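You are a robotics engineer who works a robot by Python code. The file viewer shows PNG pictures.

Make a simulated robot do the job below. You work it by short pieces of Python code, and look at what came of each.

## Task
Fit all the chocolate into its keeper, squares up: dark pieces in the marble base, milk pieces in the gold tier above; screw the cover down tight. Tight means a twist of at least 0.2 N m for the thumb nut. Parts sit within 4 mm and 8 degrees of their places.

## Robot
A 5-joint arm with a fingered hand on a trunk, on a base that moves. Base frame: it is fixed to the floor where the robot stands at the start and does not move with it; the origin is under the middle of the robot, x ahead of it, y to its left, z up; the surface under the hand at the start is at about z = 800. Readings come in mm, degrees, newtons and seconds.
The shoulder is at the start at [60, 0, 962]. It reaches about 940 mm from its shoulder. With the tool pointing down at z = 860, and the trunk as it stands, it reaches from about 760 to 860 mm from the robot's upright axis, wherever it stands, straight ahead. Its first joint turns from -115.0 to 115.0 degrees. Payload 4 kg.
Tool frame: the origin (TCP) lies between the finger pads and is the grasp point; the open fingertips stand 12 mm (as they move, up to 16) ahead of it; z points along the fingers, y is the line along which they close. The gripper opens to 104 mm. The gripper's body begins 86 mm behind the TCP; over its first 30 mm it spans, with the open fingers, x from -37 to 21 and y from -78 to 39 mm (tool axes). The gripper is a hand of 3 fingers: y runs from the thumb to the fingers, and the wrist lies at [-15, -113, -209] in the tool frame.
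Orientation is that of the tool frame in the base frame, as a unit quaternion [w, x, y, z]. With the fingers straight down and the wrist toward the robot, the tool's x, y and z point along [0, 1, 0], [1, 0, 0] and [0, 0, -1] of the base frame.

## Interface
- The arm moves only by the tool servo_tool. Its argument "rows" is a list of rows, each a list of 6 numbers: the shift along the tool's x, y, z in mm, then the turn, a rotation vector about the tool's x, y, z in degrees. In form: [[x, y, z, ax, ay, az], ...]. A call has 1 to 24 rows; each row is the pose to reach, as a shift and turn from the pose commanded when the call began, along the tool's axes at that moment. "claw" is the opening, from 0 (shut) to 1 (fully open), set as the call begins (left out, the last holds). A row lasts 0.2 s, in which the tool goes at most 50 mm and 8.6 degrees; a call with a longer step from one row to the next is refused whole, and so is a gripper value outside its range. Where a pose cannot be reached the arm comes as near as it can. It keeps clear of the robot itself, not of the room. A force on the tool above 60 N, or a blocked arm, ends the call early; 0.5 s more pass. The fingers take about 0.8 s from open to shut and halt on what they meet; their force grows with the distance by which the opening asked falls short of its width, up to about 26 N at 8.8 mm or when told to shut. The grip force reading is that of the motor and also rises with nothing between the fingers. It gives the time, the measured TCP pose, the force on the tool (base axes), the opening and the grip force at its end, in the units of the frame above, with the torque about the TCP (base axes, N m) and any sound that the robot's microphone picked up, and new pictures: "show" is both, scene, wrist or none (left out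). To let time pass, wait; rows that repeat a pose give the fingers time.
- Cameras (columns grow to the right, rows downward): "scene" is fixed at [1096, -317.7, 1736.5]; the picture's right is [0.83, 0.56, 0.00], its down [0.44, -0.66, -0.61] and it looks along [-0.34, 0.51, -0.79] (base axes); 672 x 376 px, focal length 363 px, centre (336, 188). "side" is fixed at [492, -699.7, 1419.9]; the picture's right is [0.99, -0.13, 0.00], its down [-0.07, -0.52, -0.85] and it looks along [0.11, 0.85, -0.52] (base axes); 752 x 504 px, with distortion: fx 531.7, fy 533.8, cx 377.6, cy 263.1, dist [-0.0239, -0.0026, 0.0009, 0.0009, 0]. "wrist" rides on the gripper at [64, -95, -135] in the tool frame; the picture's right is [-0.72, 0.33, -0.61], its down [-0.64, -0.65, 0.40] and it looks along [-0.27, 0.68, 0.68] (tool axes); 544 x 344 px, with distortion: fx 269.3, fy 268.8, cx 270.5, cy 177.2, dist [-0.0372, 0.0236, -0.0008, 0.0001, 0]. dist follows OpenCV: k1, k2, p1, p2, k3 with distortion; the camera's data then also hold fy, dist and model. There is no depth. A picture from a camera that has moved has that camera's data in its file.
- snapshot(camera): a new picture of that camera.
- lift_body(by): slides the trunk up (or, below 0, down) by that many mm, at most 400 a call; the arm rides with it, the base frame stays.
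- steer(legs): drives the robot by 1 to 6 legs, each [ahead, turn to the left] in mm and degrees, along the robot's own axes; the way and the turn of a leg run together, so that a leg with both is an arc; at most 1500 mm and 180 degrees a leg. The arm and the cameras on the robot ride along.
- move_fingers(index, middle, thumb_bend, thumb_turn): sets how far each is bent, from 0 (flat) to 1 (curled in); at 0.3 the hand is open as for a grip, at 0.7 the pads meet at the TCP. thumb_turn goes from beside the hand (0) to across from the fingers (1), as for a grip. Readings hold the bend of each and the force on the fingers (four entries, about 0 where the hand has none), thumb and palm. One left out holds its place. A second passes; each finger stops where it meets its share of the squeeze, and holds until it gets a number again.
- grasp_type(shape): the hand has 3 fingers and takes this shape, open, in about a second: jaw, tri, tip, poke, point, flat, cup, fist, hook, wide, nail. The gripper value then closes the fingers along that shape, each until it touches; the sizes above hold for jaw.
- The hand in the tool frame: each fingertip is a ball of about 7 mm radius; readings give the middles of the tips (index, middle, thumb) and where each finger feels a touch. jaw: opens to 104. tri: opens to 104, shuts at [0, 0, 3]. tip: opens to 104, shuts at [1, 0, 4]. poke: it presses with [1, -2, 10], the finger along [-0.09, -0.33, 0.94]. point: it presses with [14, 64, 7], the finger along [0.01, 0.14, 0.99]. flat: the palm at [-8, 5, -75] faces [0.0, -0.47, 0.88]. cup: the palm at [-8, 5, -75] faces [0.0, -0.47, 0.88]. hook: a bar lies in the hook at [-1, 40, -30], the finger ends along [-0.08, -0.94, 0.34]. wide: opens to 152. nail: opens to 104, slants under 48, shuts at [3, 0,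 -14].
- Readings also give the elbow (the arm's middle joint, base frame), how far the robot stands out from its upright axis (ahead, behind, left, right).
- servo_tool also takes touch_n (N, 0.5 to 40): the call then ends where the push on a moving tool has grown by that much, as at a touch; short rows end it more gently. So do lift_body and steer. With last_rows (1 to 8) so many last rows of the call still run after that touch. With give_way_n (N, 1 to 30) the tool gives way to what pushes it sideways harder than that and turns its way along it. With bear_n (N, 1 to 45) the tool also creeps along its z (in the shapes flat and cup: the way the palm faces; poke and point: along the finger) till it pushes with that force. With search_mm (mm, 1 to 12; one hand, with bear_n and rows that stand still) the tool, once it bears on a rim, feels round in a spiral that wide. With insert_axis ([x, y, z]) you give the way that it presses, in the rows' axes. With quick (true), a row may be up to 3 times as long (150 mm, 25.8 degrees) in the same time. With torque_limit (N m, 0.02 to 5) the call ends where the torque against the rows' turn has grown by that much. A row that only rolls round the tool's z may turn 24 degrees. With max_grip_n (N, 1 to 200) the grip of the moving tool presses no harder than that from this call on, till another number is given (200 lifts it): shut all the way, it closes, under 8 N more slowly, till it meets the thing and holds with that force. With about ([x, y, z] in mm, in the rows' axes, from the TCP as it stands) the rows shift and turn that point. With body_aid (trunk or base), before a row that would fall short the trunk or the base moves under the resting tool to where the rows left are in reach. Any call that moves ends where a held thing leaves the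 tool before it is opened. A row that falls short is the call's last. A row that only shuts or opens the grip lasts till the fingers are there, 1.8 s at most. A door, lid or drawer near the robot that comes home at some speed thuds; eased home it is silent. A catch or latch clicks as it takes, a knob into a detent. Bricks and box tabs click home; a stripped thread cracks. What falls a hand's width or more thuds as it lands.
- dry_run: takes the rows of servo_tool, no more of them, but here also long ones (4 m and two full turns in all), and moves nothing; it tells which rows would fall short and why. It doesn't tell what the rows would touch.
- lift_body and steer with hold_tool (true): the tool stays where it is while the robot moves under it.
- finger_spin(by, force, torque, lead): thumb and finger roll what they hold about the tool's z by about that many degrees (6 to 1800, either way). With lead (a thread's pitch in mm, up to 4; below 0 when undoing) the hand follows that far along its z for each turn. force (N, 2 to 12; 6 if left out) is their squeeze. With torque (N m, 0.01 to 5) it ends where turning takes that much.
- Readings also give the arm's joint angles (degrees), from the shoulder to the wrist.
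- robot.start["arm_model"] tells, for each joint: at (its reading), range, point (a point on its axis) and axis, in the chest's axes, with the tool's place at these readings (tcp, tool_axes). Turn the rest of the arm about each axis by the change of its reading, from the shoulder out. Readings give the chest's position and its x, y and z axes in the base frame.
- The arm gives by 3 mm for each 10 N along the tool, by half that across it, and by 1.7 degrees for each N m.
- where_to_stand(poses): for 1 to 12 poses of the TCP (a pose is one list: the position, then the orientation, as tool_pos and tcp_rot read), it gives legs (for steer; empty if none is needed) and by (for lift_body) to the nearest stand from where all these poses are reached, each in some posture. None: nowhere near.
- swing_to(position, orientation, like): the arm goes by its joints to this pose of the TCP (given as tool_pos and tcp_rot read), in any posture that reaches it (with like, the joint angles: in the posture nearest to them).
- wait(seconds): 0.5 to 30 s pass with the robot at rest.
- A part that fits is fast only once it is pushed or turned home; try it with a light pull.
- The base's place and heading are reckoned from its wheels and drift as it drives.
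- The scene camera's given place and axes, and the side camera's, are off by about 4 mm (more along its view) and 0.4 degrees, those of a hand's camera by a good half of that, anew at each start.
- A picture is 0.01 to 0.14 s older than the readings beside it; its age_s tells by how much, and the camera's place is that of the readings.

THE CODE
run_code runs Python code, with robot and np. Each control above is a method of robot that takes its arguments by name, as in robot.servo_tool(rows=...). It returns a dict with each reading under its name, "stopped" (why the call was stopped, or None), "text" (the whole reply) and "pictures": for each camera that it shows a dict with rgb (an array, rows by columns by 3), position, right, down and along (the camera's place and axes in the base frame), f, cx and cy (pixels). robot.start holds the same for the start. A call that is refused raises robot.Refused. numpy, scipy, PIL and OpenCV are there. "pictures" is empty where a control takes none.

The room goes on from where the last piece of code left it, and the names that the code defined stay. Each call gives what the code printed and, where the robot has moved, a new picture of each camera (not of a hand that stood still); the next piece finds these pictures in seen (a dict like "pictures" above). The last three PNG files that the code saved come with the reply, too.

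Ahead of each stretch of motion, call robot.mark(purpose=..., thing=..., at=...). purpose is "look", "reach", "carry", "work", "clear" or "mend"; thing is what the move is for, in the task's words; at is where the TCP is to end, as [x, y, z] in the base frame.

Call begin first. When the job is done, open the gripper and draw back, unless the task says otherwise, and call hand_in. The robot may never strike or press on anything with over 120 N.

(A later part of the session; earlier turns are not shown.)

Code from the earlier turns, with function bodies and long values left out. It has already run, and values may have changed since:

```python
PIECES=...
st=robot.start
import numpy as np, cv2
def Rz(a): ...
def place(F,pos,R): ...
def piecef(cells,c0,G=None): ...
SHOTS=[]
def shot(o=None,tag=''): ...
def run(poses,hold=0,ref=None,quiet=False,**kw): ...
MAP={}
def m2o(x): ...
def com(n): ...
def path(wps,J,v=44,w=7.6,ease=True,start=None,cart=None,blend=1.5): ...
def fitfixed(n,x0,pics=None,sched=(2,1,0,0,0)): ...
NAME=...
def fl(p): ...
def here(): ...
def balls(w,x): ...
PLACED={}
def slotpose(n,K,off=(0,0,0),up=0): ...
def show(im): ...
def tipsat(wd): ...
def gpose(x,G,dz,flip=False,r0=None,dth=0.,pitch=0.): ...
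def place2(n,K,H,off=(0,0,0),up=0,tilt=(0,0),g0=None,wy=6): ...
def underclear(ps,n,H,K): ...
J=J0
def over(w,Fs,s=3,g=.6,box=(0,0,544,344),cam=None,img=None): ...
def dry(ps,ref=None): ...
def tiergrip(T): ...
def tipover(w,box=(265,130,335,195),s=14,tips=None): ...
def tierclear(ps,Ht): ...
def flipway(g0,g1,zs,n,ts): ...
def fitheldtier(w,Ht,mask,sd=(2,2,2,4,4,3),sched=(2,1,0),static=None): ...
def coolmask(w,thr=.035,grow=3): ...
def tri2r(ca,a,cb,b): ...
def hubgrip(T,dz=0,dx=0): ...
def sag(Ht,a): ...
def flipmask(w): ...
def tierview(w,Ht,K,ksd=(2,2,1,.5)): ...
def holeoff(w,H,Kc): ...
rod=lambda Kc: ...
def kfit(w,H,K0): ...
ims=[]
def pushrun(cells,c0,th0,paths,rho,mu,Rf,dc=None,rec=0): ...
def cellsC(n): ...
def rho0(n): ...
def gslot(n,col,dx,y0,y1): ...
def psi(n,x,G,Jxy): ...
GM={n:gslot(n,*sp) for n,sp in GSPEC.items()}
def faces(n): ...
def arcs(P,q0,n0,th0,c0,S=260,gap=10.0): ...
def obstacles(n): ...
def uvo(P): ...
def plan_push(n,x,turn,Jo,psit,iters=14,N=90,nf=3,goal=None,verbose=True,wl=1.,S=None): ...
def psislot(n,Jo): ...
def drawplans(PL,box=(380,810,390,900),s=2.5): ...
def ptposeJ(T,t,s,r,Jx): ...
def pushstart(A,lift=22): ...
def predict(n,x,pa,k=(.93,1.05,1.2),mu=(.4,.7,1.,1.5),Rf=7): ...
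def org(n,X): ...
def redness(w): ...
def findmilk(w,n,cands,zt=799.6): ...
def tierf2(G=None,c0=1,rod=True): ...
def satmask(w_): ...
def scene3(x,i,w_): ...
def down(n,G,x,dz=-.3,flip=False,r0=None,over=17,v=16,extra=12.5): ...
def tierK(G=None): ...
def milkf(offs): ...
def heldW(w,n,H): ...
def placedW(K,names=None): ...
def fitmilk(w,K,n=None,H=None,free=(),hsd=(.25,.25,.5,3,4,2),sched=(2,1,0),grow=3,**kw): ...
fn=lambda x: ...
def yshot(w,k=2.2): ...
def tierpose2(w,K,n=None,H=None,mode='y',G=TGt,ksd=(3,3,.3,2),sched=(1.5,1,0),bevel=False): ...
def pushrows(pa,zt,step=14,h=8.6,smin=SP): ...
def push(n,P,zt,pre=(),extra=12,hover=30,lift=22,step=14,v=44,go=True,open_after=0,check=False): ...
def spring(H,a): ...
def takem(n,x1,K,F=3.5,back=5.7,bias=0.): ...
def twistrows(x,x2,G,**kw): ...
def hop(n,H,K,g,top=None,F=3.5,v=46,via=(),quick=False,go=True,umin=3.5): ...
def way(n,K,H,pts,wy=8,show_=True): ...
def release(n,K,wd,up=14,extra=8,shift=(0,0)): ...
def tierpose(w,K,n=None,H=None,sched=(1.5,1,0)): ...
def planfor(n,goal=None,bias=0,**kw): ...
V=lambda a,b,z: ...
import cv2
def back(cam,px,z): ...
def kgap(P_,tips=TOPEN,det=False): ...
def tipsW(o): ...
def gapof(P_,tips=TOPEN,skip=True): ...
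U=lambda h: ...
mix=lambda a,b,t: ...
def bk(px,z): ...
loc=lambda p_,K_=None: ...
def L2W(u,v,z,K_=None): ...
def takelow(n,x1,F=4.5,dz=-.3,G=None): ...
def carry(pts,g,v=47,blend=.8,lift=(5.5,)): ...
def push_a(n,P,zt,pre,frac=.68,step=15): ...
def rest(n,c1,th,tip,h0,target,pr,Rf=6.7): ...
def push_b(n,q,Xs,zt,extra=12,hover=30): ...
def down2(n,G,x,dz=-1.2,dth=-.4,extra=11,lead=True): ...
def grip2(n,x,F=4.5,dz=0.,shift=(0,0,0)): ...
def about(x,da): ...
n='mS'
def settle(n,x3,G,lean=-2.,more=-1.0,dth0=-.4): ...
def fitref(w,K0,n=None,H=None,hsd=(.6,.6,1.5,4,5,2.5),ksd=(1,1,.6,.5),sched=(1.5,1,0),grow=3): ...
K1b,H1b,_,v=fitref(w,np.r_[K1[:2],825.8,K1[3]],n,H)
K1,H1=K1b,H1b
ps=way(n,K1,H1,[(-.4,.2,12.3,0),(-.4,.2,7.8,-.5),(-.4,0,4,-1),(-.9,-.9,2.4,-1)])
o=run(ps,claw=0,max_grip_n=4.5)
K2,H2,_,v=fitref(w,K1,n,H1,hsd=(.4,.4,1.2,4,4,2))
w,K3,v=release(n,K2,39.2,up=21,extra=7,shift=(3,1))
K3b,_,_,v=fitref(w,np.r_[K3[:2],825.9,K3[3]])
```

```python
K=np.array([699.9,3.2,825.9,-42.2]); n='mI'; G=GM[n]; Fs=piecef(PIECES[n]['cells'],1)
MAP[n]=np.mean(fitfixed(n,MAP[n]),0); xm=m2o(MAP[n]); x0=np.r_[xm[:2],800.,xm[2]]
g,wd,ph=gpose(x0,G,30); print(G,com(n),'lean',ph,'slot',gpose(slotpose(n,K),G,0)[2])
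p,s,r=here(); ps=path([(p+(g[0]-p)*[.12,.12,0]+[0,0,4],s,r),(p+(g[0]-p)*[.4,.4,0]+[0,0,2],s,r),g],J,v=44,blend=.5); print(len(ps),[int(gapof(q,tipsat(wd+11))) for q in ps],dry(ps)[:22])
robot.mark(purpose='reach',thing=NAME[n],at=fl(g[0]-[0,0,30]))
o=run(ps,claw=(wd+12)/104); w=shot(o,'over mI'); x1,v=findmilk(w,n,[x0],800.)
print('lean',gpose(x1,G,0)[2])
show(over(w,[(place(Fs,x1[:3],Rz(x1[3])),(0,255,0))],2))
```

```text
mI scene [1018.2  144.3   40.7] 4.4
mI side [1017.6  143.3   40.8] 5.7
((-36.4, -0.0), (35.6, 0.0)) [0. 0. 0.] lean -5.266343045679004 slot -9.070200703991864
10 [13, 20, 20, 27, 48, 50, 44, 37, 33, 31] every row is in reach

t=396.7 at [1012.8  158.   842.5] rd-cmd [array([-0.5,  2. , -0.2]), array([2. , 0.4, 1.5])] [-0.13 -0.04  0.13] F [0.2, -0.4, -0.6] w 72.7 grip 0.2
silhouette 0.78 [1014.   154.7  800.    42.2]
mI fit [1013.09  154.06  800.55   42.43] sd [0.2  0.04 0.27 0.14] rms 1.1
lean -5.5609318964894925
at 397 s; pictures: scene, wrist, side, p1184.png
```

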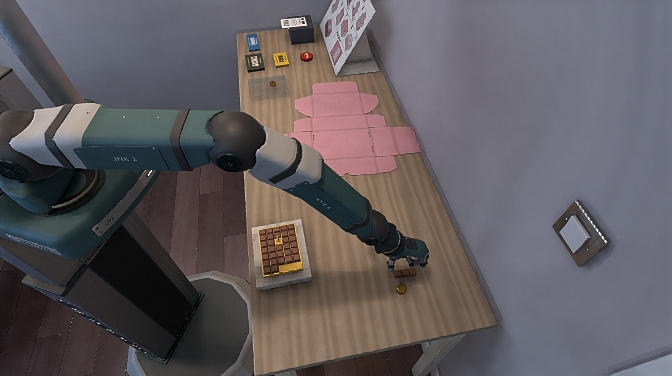

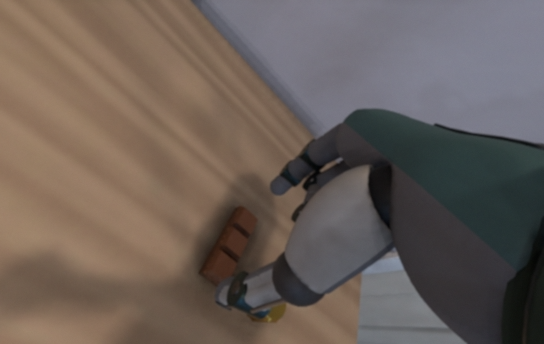

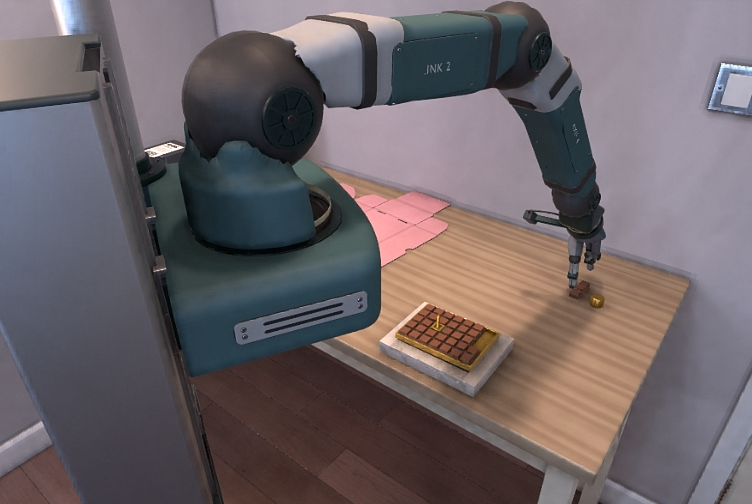

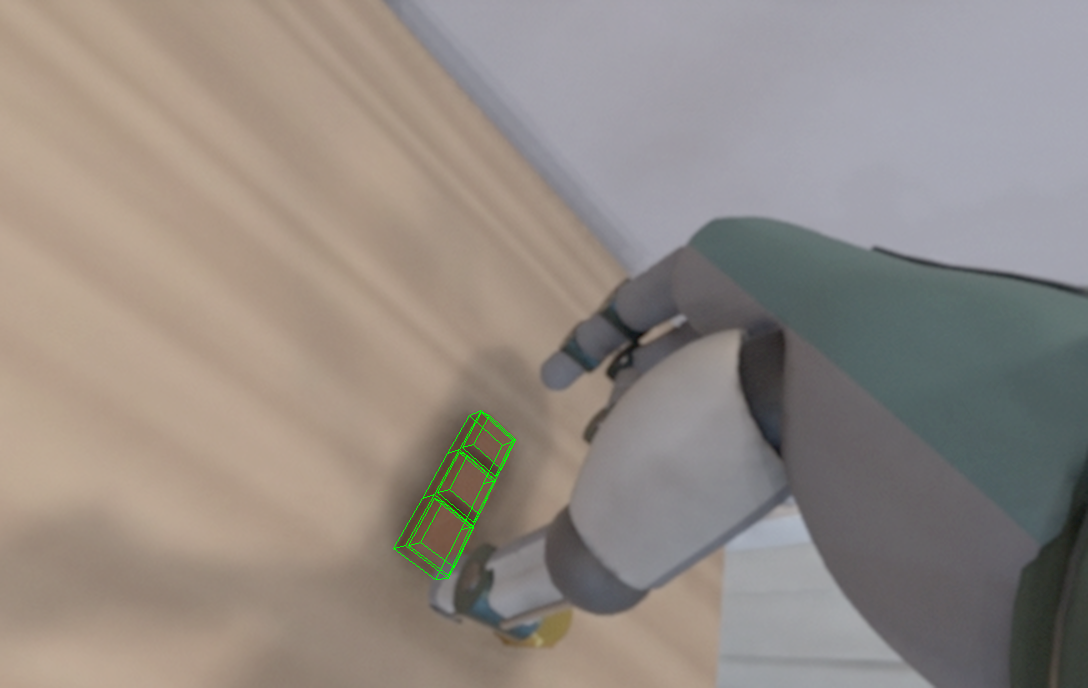

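```python
x1[2]=800.1
w,x2,v=down2(n,G,x1,dz=-1.3,dth=-.2)
b=balls(w,x2); d=np.r_[np.mean(G,0)-(b[0][:2]+b[1][:2])/2,0]; print('shift',d.round(1)); assert abs(d).max()<3
fz=max(st['force'][2],0); dz=-np.clip((4.5-fz)*.3,0,1.5); print('dz',dz)
w,x3,v,H=grip2(n,x2,dz=dz,shift=Rz(x2[3])@(d*.6))
w,x4,v,H0=settle(n,x3,G,lean=-1.8,more=-.6,dth0=-.2)
show(over(w,[(place(Fs,x4[:3],Rz(x4[3])),(0,255,0))],5,box=(170,130,340,320)))
H=spring(H0,3.)
g,e=place2(n,K,H,off=(0,0,1),up=20,tilt=(-2,0)); p,s,r=here(); a=loc(p); b=loc(g[0]); print(a,b,e)
ps=carry([(a[0]-6,a[1]-15,834),(85,165,858),(b[0]+2,b[1]+30,868)],g,lift=(2.4,9),v=48)
print(len(ps),[fl(loc(p_)) for p_,_ in ps]); print(underclear(ps[2:],n,H,K),[int(gapof(q,tipsat(60))) for q in ps],dry(ps)[:22])
```

```text
t=398.1 at [1012.4  154.7  811.1] rd-cmd [array([-1.2,  1.2,  0.5]), array([-0.8,  0.8,  1.1])] [ 0.09 -0.02 -0.08] F [-0.2, -1.3, 4.2] w 72.4 grip 0.0
['touch: [[3.2, 46.4, 12.2], -, [4.0, -49.6, 11.5]]']
mI fit [1013.06  153.65  799.58   42.6 ] sd [0.25 0.05 0.27 0.17] rms 1.1
tilt -5.6 balls on piece [array([-44.3,   1.3,   8.3]), array([42.2,  0.5,  7.8])] want ((-36.4, -0.0), (35.6, 0.0)) hand over piece 11.6 [2.5, 0.1, 0.0, 0.0, 1.4, 0.0] [-0.2, -1.3, 4.2]
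shift [ 0.6 -0.9  0. ]
dz -0.08999999999999994
t=399.0 at [1013.2  154.8  811.5] rd-cmd [array([0.5, 0.8, 1.1]), array([0.4, 0.7, 1.4])] [ 0.01 -0.02  0.01] F [-0.1, 0.3, 4.3] w 61.3 grip 0.1
['touch: [[2.3, 41.2, 12.3], -, [2.6, -42.1, 10.1]]']
t=399.7 at [1013.4  154.9  811.8] rd-cmd [array([0.6, 0.5, 0.8]), array([0.5, 0.2, 1.3])] [ 0.   -0.03  0.01] F [0.9, -0.4, 3.9] w 56.7 grip 4.5
['mean force: [0.58, 0.19, 4.83]', 'touch: [[1.8, 34.3, 9.1], -, [1.5, -35.6, 7.8]]']
mI fit [1012.93  154.22  799.64   42.38] sd [0.13 0.05 0.14 0.16] rms 1.0
balls on piece [array([-36.4,   0.1,   9.5]), array([35.3, -1.1,  8.9])] [4.1, 0.0, 0.0, 0.0, 3.9, 0.1] hand over piece 12.7
turn -5.2 offset [0.63 0.55 0.18] -0.11 0.06
t=400.6 at [1013.1  155.1  811.3] rd-cmd [array([-2.4,  2.1,  1.2]), array([-1. ,  1.1,  2.1])] [ 0.06 -0.03 -0.01] F [-0.3, 0.3, 5.8] w 55.4 grip 4.6
['touch: [[1.3, 31.0, 5.6], -, [2.3, -35.2, 7.2]]']
mI fit [1011.78  154.94  799.72   36.85] sd [0.28 0.06 0.33 0.19] rms 1.0
[array([-34.6,  -1.2,   8.3]), array([35.9, -0.9,  8.2])] [4.9, 0.1, 0.0, 0.0, 7.2, 0.1]
[129.98004344 322.93041823 811.30022981] [ 59.50741139  21.79116671 864.98751557] [-1.04 -4.44 -0.08]
10 [[130.0, 322.9, 813.7], [130.0, 322.9, 820.3], [123.2, 304.1, 832.9], [110.6, 258.8, 842.2], [98.1, 213.2, 849.9], [86.2, 167.3, 857.0], [75.8, 120.7, 861.9], [66.2, 73.9, 865.9], [60.6, 38.5, 866.7], [59.5, 21.8, 865.0]]
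(5.7, 7.0) [-7, 0, 21, 31, 39, 46, 24, 11, 12, 8] every row is in reach
at 401 s; pictures: scene, wrist, side, p1185.png
```

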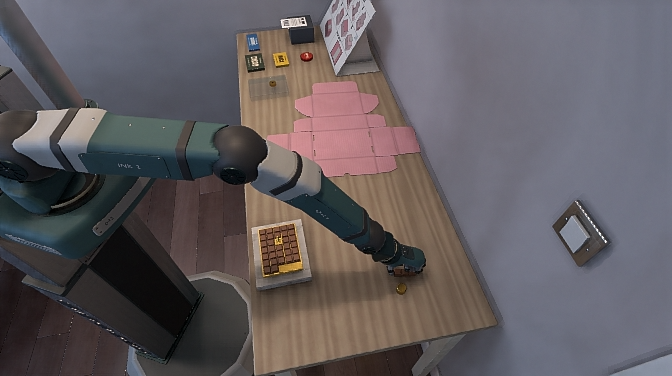

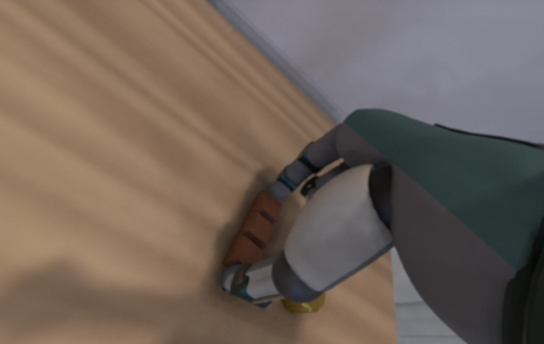

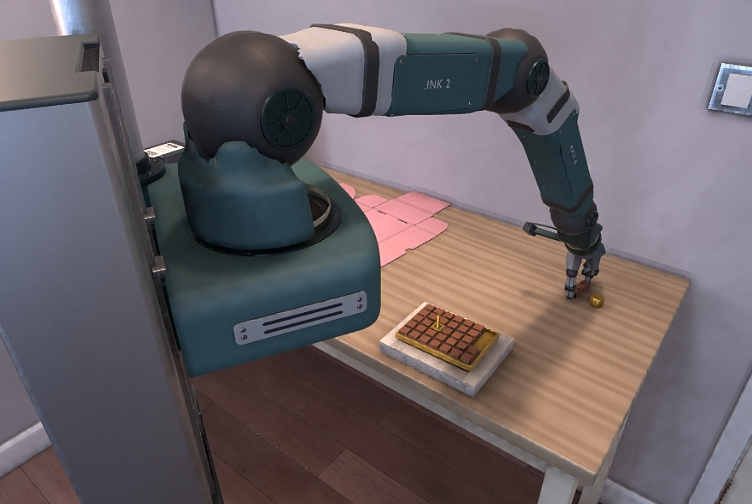

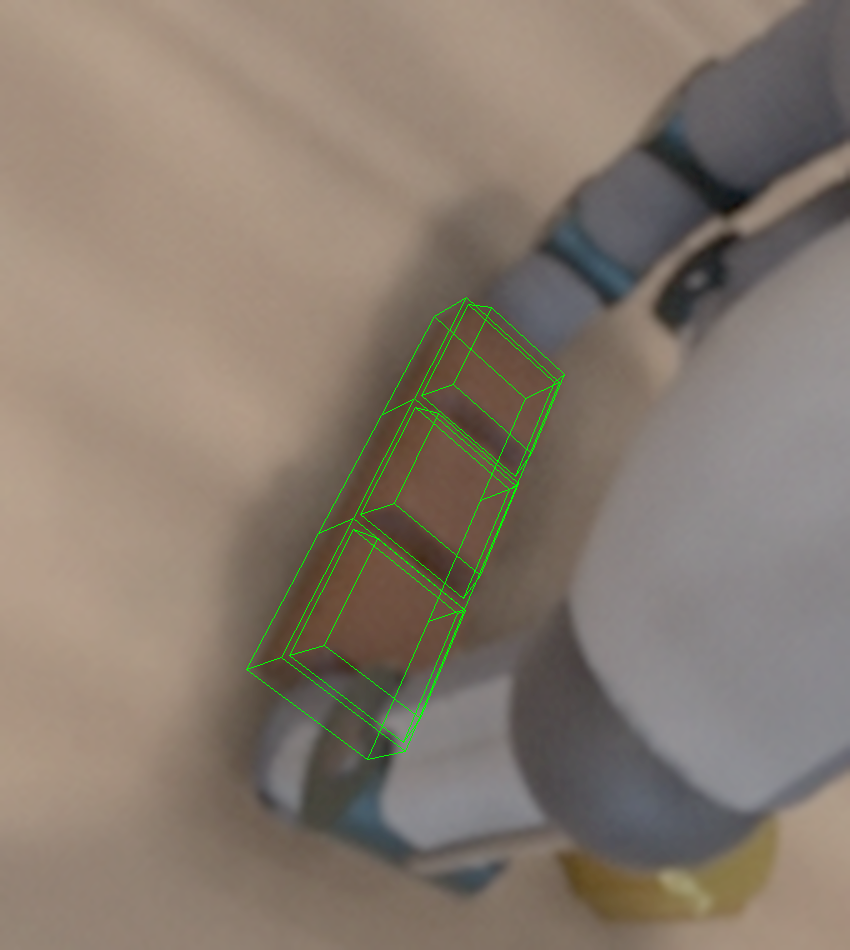

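```python
g,e=place2(n,K,H,off=(0,1,0),up=19.5,tilt=(-3,0)); b=loc(g[0])
ps=carry([(a[0]-6,a[1]-15,834),(85,165,858),(b[0]+2,b[1]+30,868)],g,lift=(2.0,8.5),v=48); print(len(ps),underclear(ps[2:],n,H,K))
robot.mark(purpose='carry',thing=NAME[n],at=fl(g[0]-[0,0,13]))
o=run(ps,claw=0,max_grip_n=4.5); w=shot(o,'over slot mI')
if not o['stopped']: MAP.pop(n,None)
```

```text
10 (4.9, 7.0)
t=403.5 at [759.7 -20.6 863.6] rd-cmd [array([ 0.3, -1.6, -2.1]), array([ 0.2, -0.2, -0.3])] [-0.11 -0.05 -0.01] F [1.0, 0.2, 0.2] w 55.4 grip 4.8
['touch: [[-0.1, 29.4, 5.5], -, [-0.4, -30.9, 5.1]]']
at 404 s; pictures: scene, wrist, side
```

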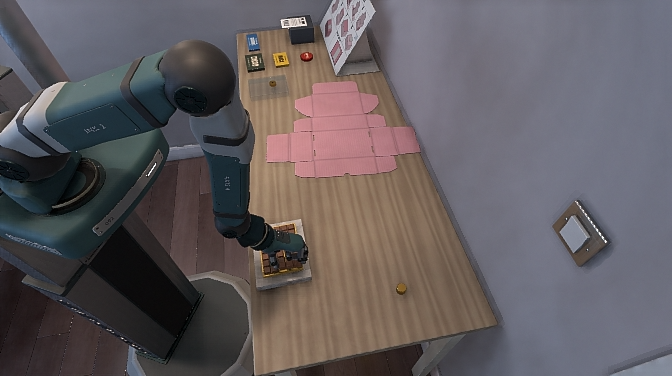

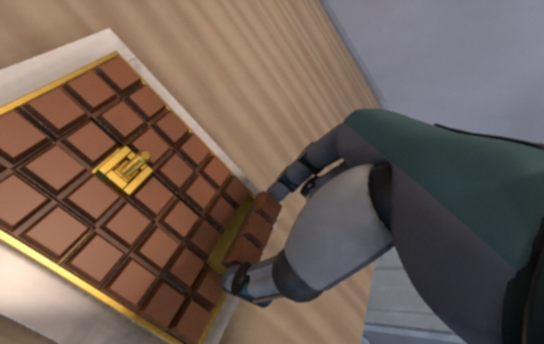

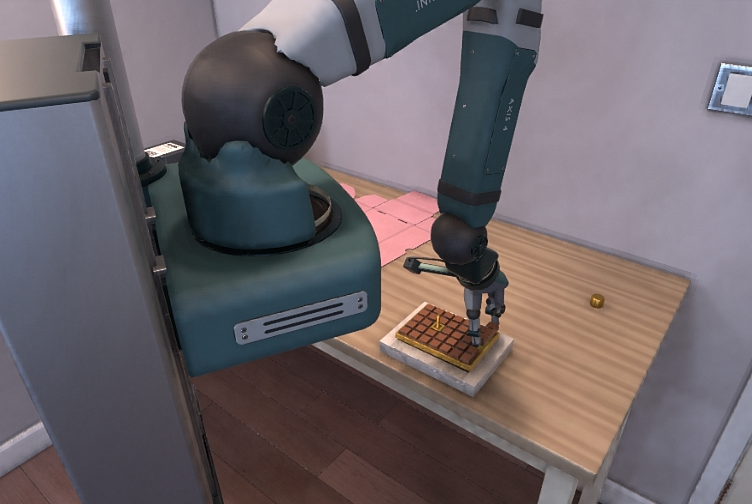

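```python
Kr,vt=tierpose(w,K,n,H); K1,H1,_,v=fitref(w,np.r_[Kr[:2],825.9,Kr[3]],n,H); print(st['finger forces'])
show(over(w,[(heldW(w,n,H1),(0,255,0)),(placedW(K1),(0,200,255))],7,box=(150,140,310,320)))
```

```text
tier [700.16   3.53 826.7  -42.04] moved (u,v,z) [-0.03  0.42  1.4 ] spread [ 0.03  0.29 -0.6   0.26]
pocket [700.11   3.57 826.77 -42.19] lean [ 0. -0.] rms 2.1
 held moved [ 0.32 -1.05 -1.5   0.41 -0.32  0.43] sd [0.26 0.2  0.31 0.53 0.25 0.16]
 off slot (du,dv,dyaw,up,tilt u,v) [ 1.82  0.4   0.25 16.31 -3.56 -3.24] balls [[-34.7, -0.1, 10.8], [34.8, -0.3, 8.8]]
[3.7, 0.1, 0.0, 0.0, 3.5, 0.0]
at 404 s; pictures: p1186.png
```

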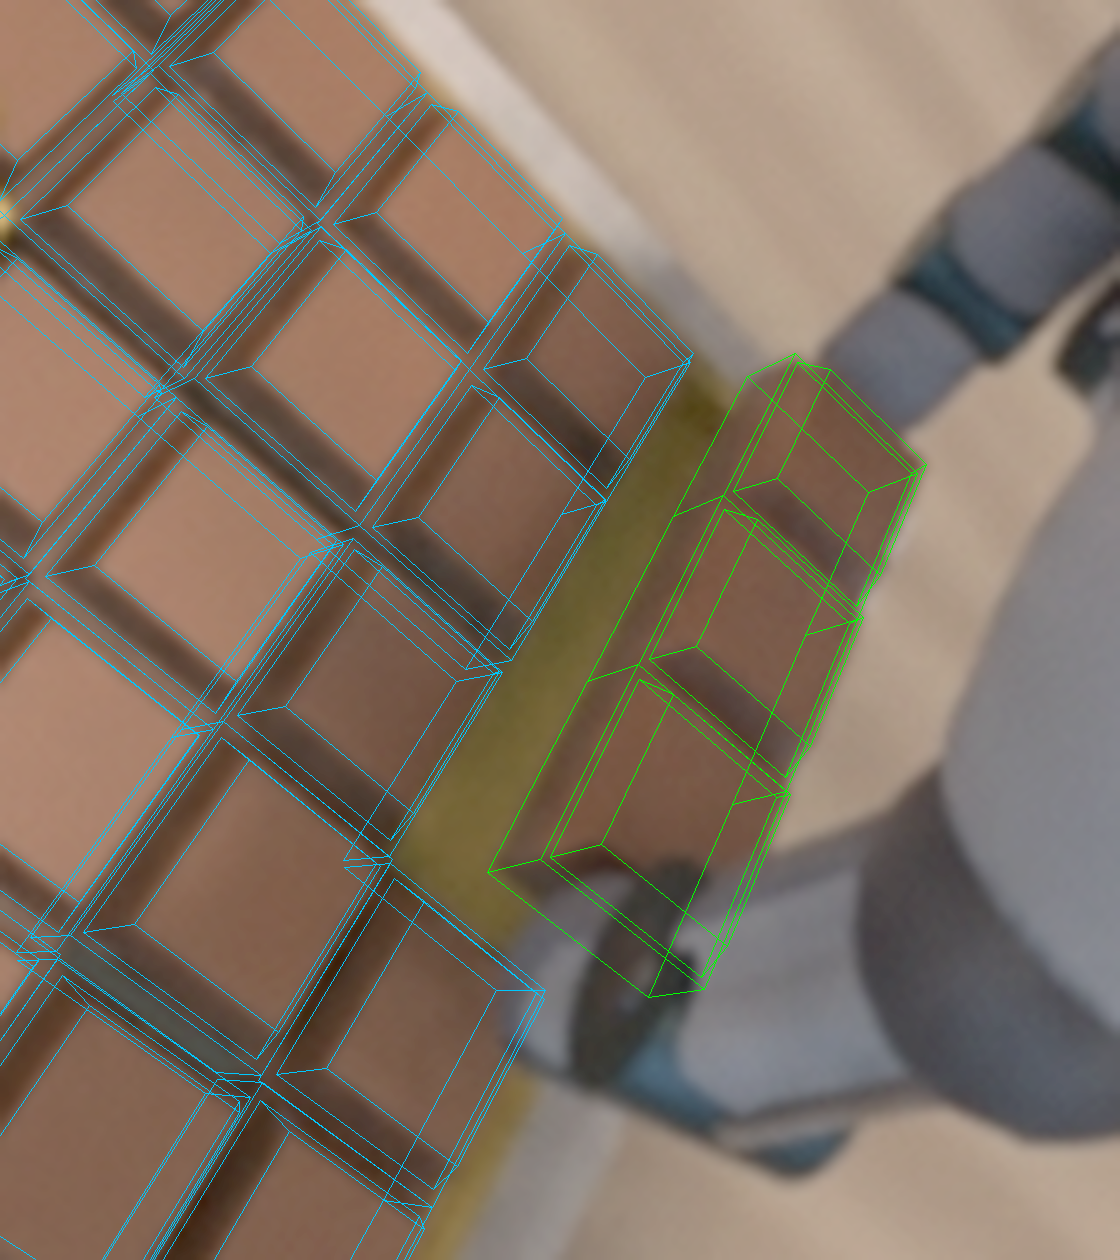

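```python
ps=way(n,K1,H1,[(-.3,-.3,12,-4.5),(-.5,-.3,8.3,-5),(-.5,.1,6.7,-5),(-.5,.8,6.3,-5)])
robot.mark(purpose='carry',thing=NAME[n],at=fl(ps[-1][0]))
o=run(ps,claw=0,max_grip_n=4.5); w=shot(o,'in slot mI')
```

```text
turn error [-0.5  -2.28 -0.02]
t=404.6 at [758.8 -19.2 853.6] rd-cmd [array([ 0.3, -1.5, -0. ]), array([-0.1, -1.3,  0.4])] [-0.09  0.09 -0.07] F [-0.5, 0.6, 3.6] w 55.4 grip 4.8
['touch: [[0.1, 29.0, 4.2], -, [-0.1, -34.8, 7.7]]']
at 405 s; pictures: scene, wrist, side
```

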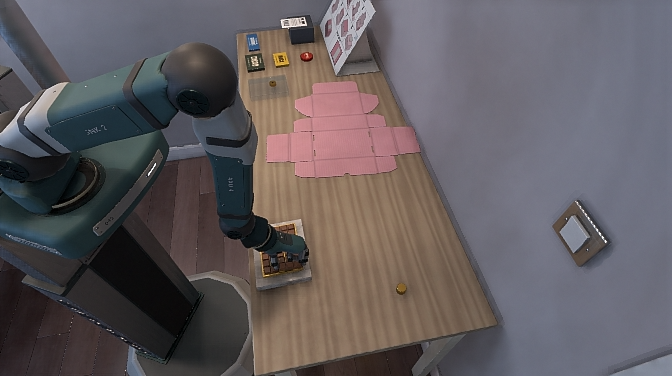

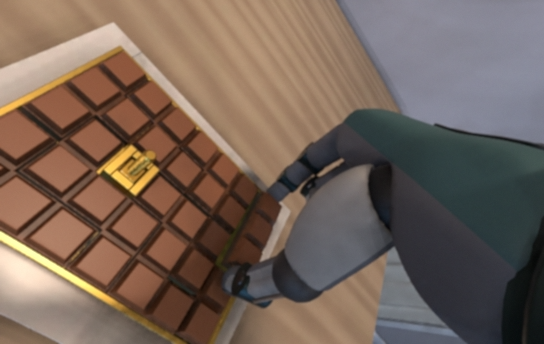

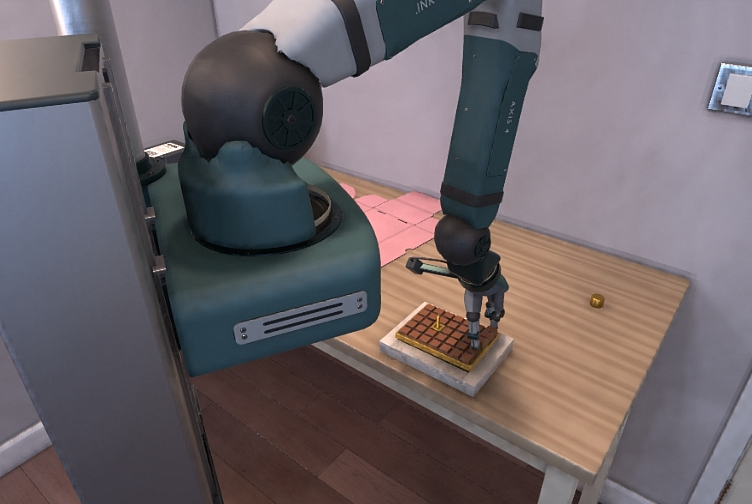

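```python
K2,H2,_,v=fitref(w,K1,n,H1,hsd=(.4,.4,1.2,4,4,2)); print(st['force'],st['finger forces'])
show(over(w,[(heldW(w,n,H2),(0,255,0))],7,box=(150,140,310,320)))
```

```text
pocket [699.93   3.75 825.53 -42.1 ] lean [ 0. -0.] rms 2.0
 held moved [-0.22  0.03 -0.01  0.61 -0.29  0.09] sd [0.21 0.19 0.28 0.44 0.21 0.16]
 off slot (du,dv,dyaw,up,tilt u,v) [ 0.21  0.02 -0.21  7.63 -5.35 -1.65] balls [[-34.4, 0.0, 10.9], [35.6, 0.5, 8.5]]
[-0.5, 0.6, 3.6] [3.7, 0.0, 0.0, 0.1, 5.9, 0.1]
at 405 s; pictures: p1187.png
```

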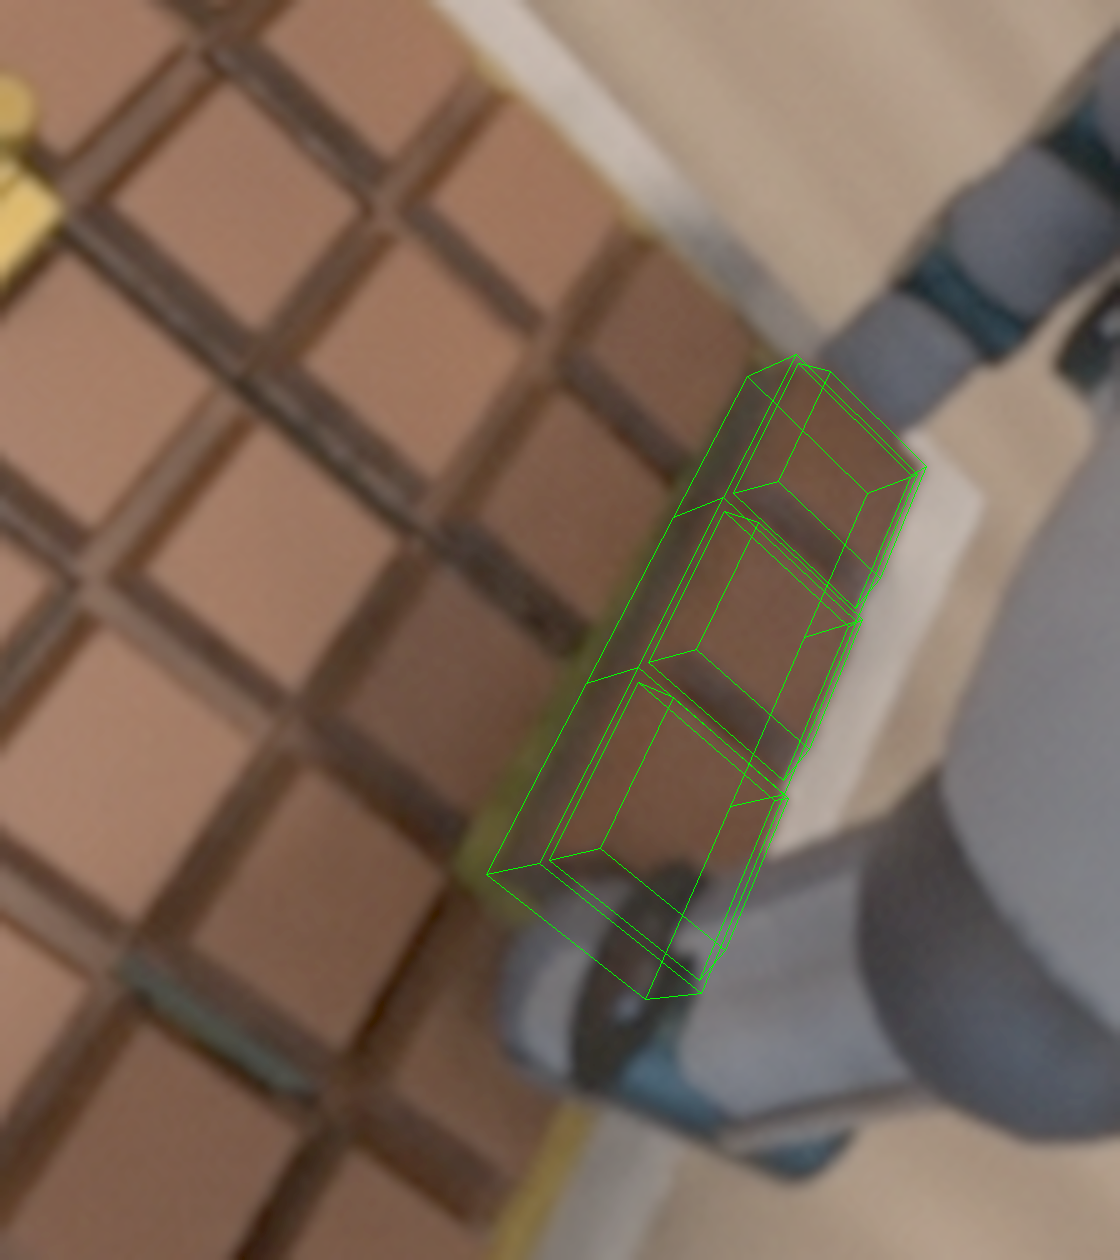

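```python
ps=way(n,K2,H2,[(-.8,.5,7.3,-6.2)])
o=run(ps,claw=0,max_grip_n=4.5)
w,K3,v=release(n,K2,59.2,up=22,extra=8,shift=(2,0)); print(PLACED)
K3b,_,_,v=fitref(w,np.r_[K3[:2],825.9,K3[3]])
show(over(w,[(placedW(K3b),(0,200,255))],7,box=(150,140,310,320)))
b=cv2.resize(seen['side']['rgb'][290:400,380:520],None,fx=7,fy=7,interpolation=cv2.INTER_CUBIC); show(b)
```

```text
turn error [-0.29 -1.36 -0.01]
t=405.1 at [758.5 -18.4 853.6] rd-cmd [array([-1.3, -1.6,  0.9]), array([ 0.7, -0.7,  1.4])] [-0.02 -0.03 -0.07] F [-0.5, -1.6, 2.4] w 55.2 grip 4.3
['touch: [[0.5, 30.6, 5.5], -, [-1.4, -31.4, 4.8]]']
t=407.0 at [760.1 -19.6 875.5] rd-cmd [array([ 0.3,  0.8, -1.9]), array([ 0.8, -0.1,  0.9])] [-0.06 -0.06  0.06] F [-0.4, -0.1, -0.1] w 71.3 grip 0.1
tier [699.3    3.62 826.47 -41.89] moved (u,v,z) [-0.38 -0.53  1.17] spread [ 0.17  0.28 -0.35 -0.06]
pocket [699.29   3.61 826.47 -41.89] lean [-0. -0.] rms 1.9
  mT [-0.53  0.51 -0.64] sd [0.01 0.01 0.03]
  mJ [-0.84 -0.84 -0.14] sd [0.01 0.01 0.02]
  mM [-0.87 -0.89 -0.11] sd [0.01 0.01 0.01]
  mZ [-0.53  0.14 -0.8 ] sd [0.01 0.01 0.04]
  mN [-0.84 -1.02 -0.27] sd [0.01 0.01 0.03]
  mP [-1.    0.31 -0.25] sd [0.02 0.02 0.06]
  mS [-1.48 -0.19 -0.55] sd [0.02 0.03 0.08]
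  mI [-0.43 -0.44 -0.1 ] sd [0.06 0.05 0.2 ]
{'mT': array([-0.52580418,  0.50718352, -0.64408773]), 'mJ': array([-0.84034349, -0.83650885, -0.13825102]), 'mM': array([-0.87029408, -0.8900782 , -0.10533483]), 'mZ': array([-0.53467859,  0.13662531, -0.80437736]), 'mN': array([-0.84086959, -1.01531568, -0.26516404]), 'mP': array([-1.00394627,  0.30867233, -0.25339292]), 'mS': array([-1.47670567, -0.19160872, -0.54992627]), 'mI': array([-0.42746483, -0.44169697, -0.09581149])}
pocket [699.23   3.55 826.74 -41.89] lean [-0. -0.] rms 2.0
at 407 s; pictures: scene, wrist, side, p1188.png, p1189.png
```

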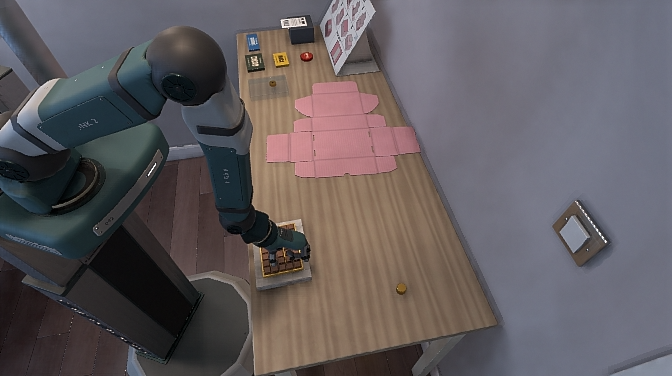

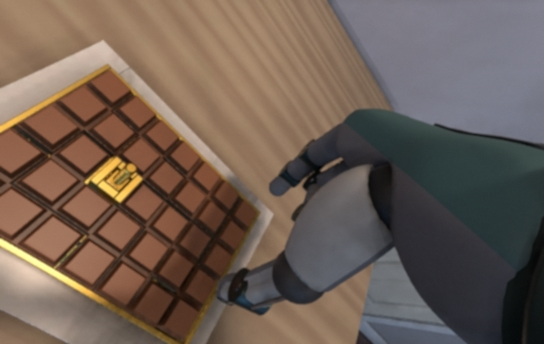

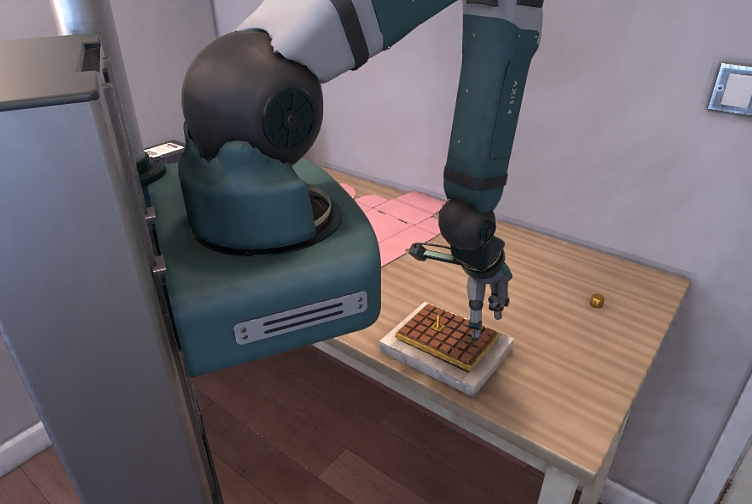

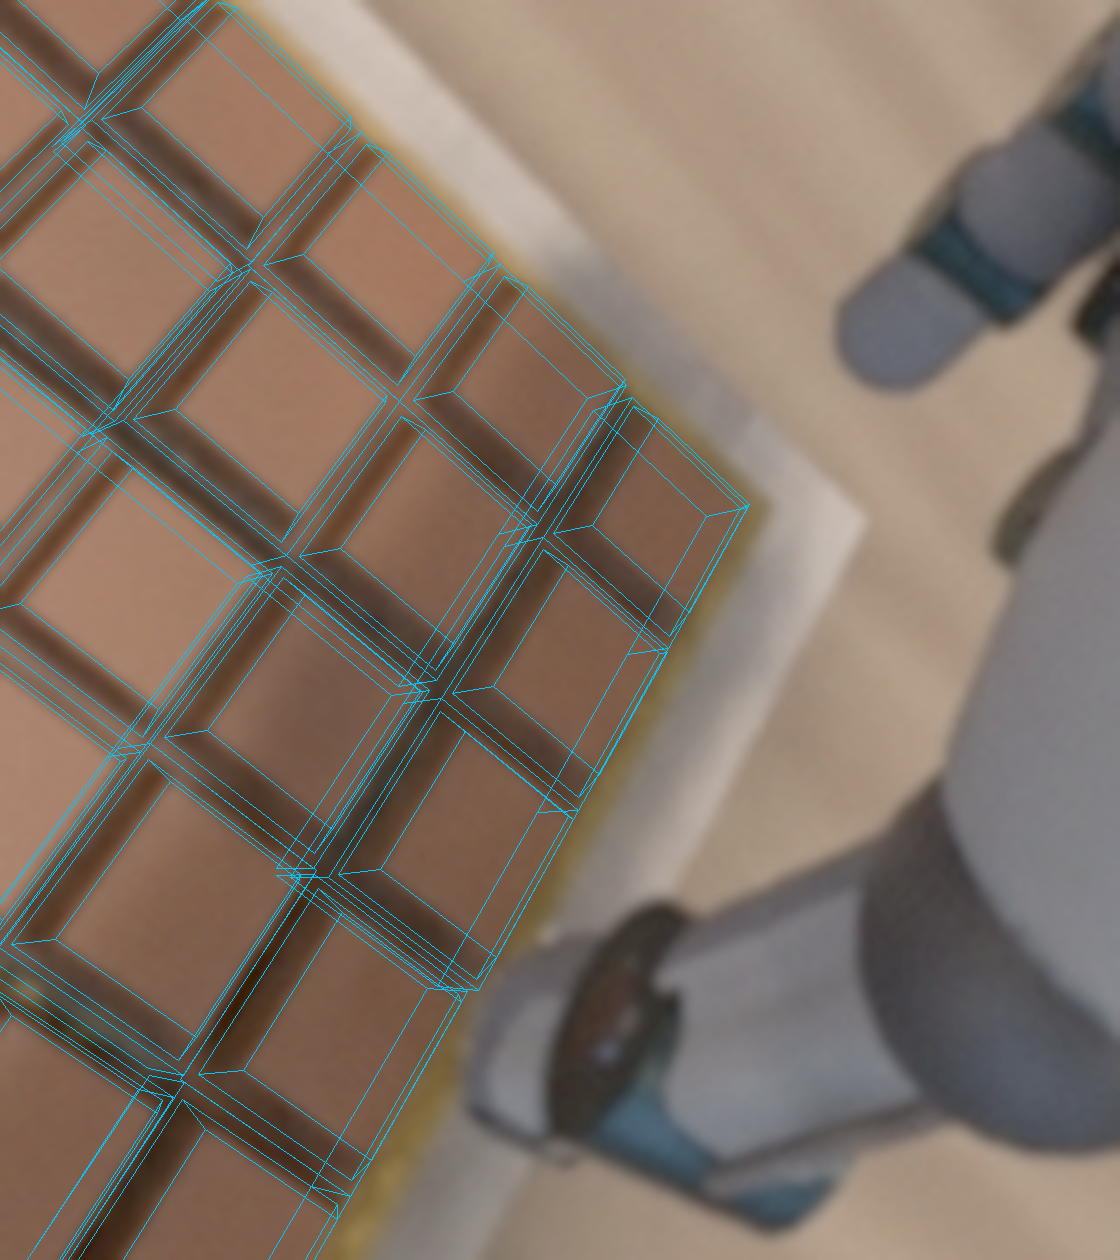

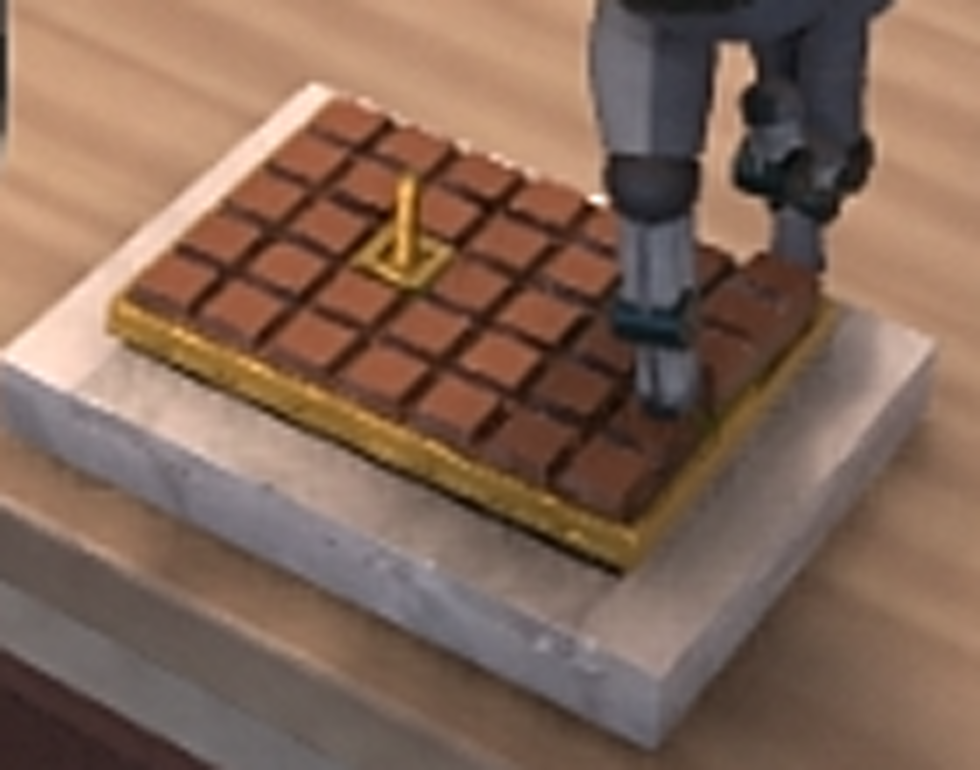

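```python
K=np.array([699.5,3.5,826.,-41.9])
idx=[i for i,s_ in enumerate(SHOTS) if 'mZ' in s_['tag']]; print([(i,SHOTS[i]['tag']) for i in idx])
ims=[]
for i in idx[:4]:
    s_=SHOTS[i]; ims.append(np.array(over(s_,[],3,g=.9,box=(110,0,380,150))))
show(np.vstack([np.hstack(ims[:2]),np.hstack(ims[2:4])]))
print([ (i,s_['tag']) for i,s_ in enumerate(SHOTS) if np.linalg.norm(uvo(s_['tool'][0][:2])-[-274,521])<330][:30])
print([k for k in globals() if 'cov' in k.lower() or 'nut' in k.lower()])
```

```text
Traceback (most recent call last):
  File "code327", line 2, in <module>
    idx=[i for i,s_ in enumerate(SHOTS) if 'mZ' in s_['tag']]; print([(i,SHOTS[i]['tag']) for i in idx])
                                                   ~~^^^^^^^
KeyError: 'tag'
at 407 s; pictures: none, as the robot has not moved
```

```python
idx=[i for i,s_ in enumerate(SHOTS) if 'mZ' in s_.get('tag','')]; print([(i,SHOTS[i]['tag']) for i in idx])
ims=[]
for i in idx[:4]:
    s_=SHOTS[i]; ims.append(np.array(over(s_,[],3,g=.9,box=(110,0,380,150))))
show(np.vstack([np.hstack(ims[:2]),np.hstack(ims[2:4])]))
print([(i,s_.get('tag'),uvo(s_['tool'][0][:2]).round().tolist()) for i,s_ in enumerate(SHOTS) if 'tool' in s_ and uvo(s_['tool'][0][:2])[0]<150][:30])
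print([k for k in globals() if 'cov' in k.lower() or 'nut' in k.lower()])
```

```text
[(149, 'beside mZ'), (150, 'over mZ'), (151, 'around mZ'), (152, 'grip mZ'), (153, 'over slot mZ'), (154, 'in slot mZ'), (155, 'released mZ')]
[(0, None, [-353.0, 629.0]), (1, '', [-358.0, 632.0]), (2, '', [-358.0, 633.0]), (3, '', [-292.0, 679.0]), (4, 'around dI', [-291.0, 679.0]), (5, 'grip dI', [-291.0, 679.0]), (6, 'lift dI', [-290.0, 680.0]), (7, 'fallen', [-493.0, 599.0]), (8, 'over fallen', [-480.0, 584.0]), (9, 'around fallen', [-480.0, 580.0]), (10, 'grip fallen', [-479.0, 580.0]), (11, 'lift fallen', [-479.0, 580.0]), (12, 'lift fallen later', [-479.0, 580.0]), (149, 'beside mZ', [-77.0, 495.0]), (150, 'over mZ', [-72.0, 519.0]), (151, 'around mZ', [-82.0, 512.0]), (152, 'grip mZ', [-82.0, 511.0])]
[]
at 407 s; pictures: p1190.png
```

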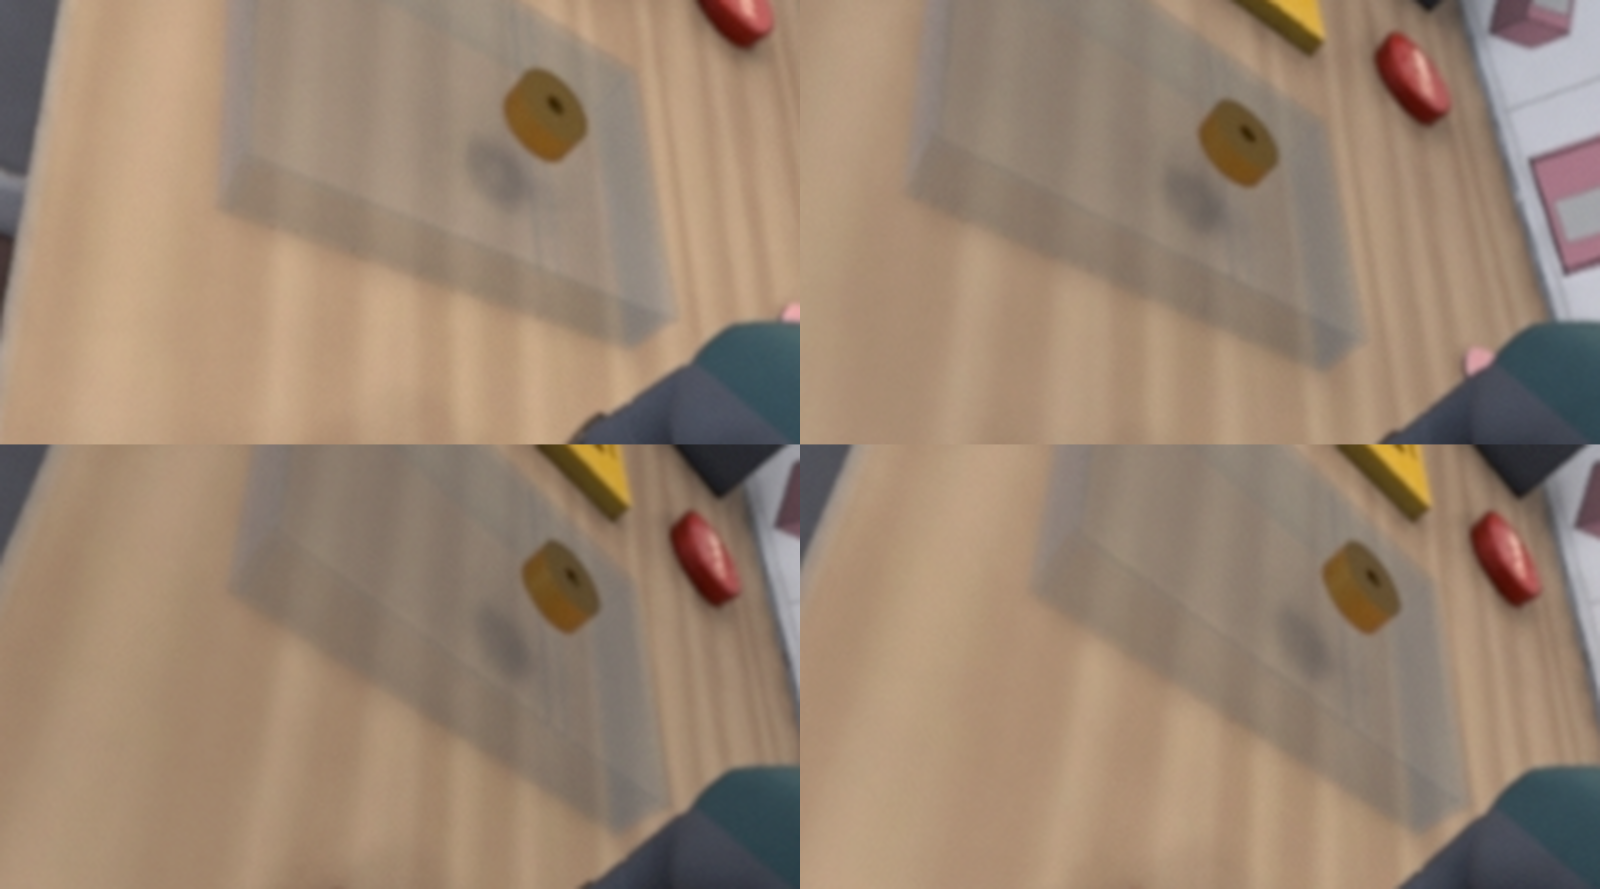

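```python
def und(s_): return np.array(over(s_,[],1,g=1.))
def big(s_,box,s=6):
    a=np.array(over(s_,[],s,g=1.,box=box)).astype(float); lo,hi=np.percentile(a,3),np.percentile(a,99); return np.clip((a-lo)/(hi-lo)*255,0,255).astype(np.uint8)
show(big(SHOTS[149],(160,0,360,130))); show(big(SHOTS[150],(130,0,330,130))); show(big(SHOTS[151],(160,0,360,140)))
```

```text
at 407 s; pictures: p1191.png, p1192.png, p1193.png
```

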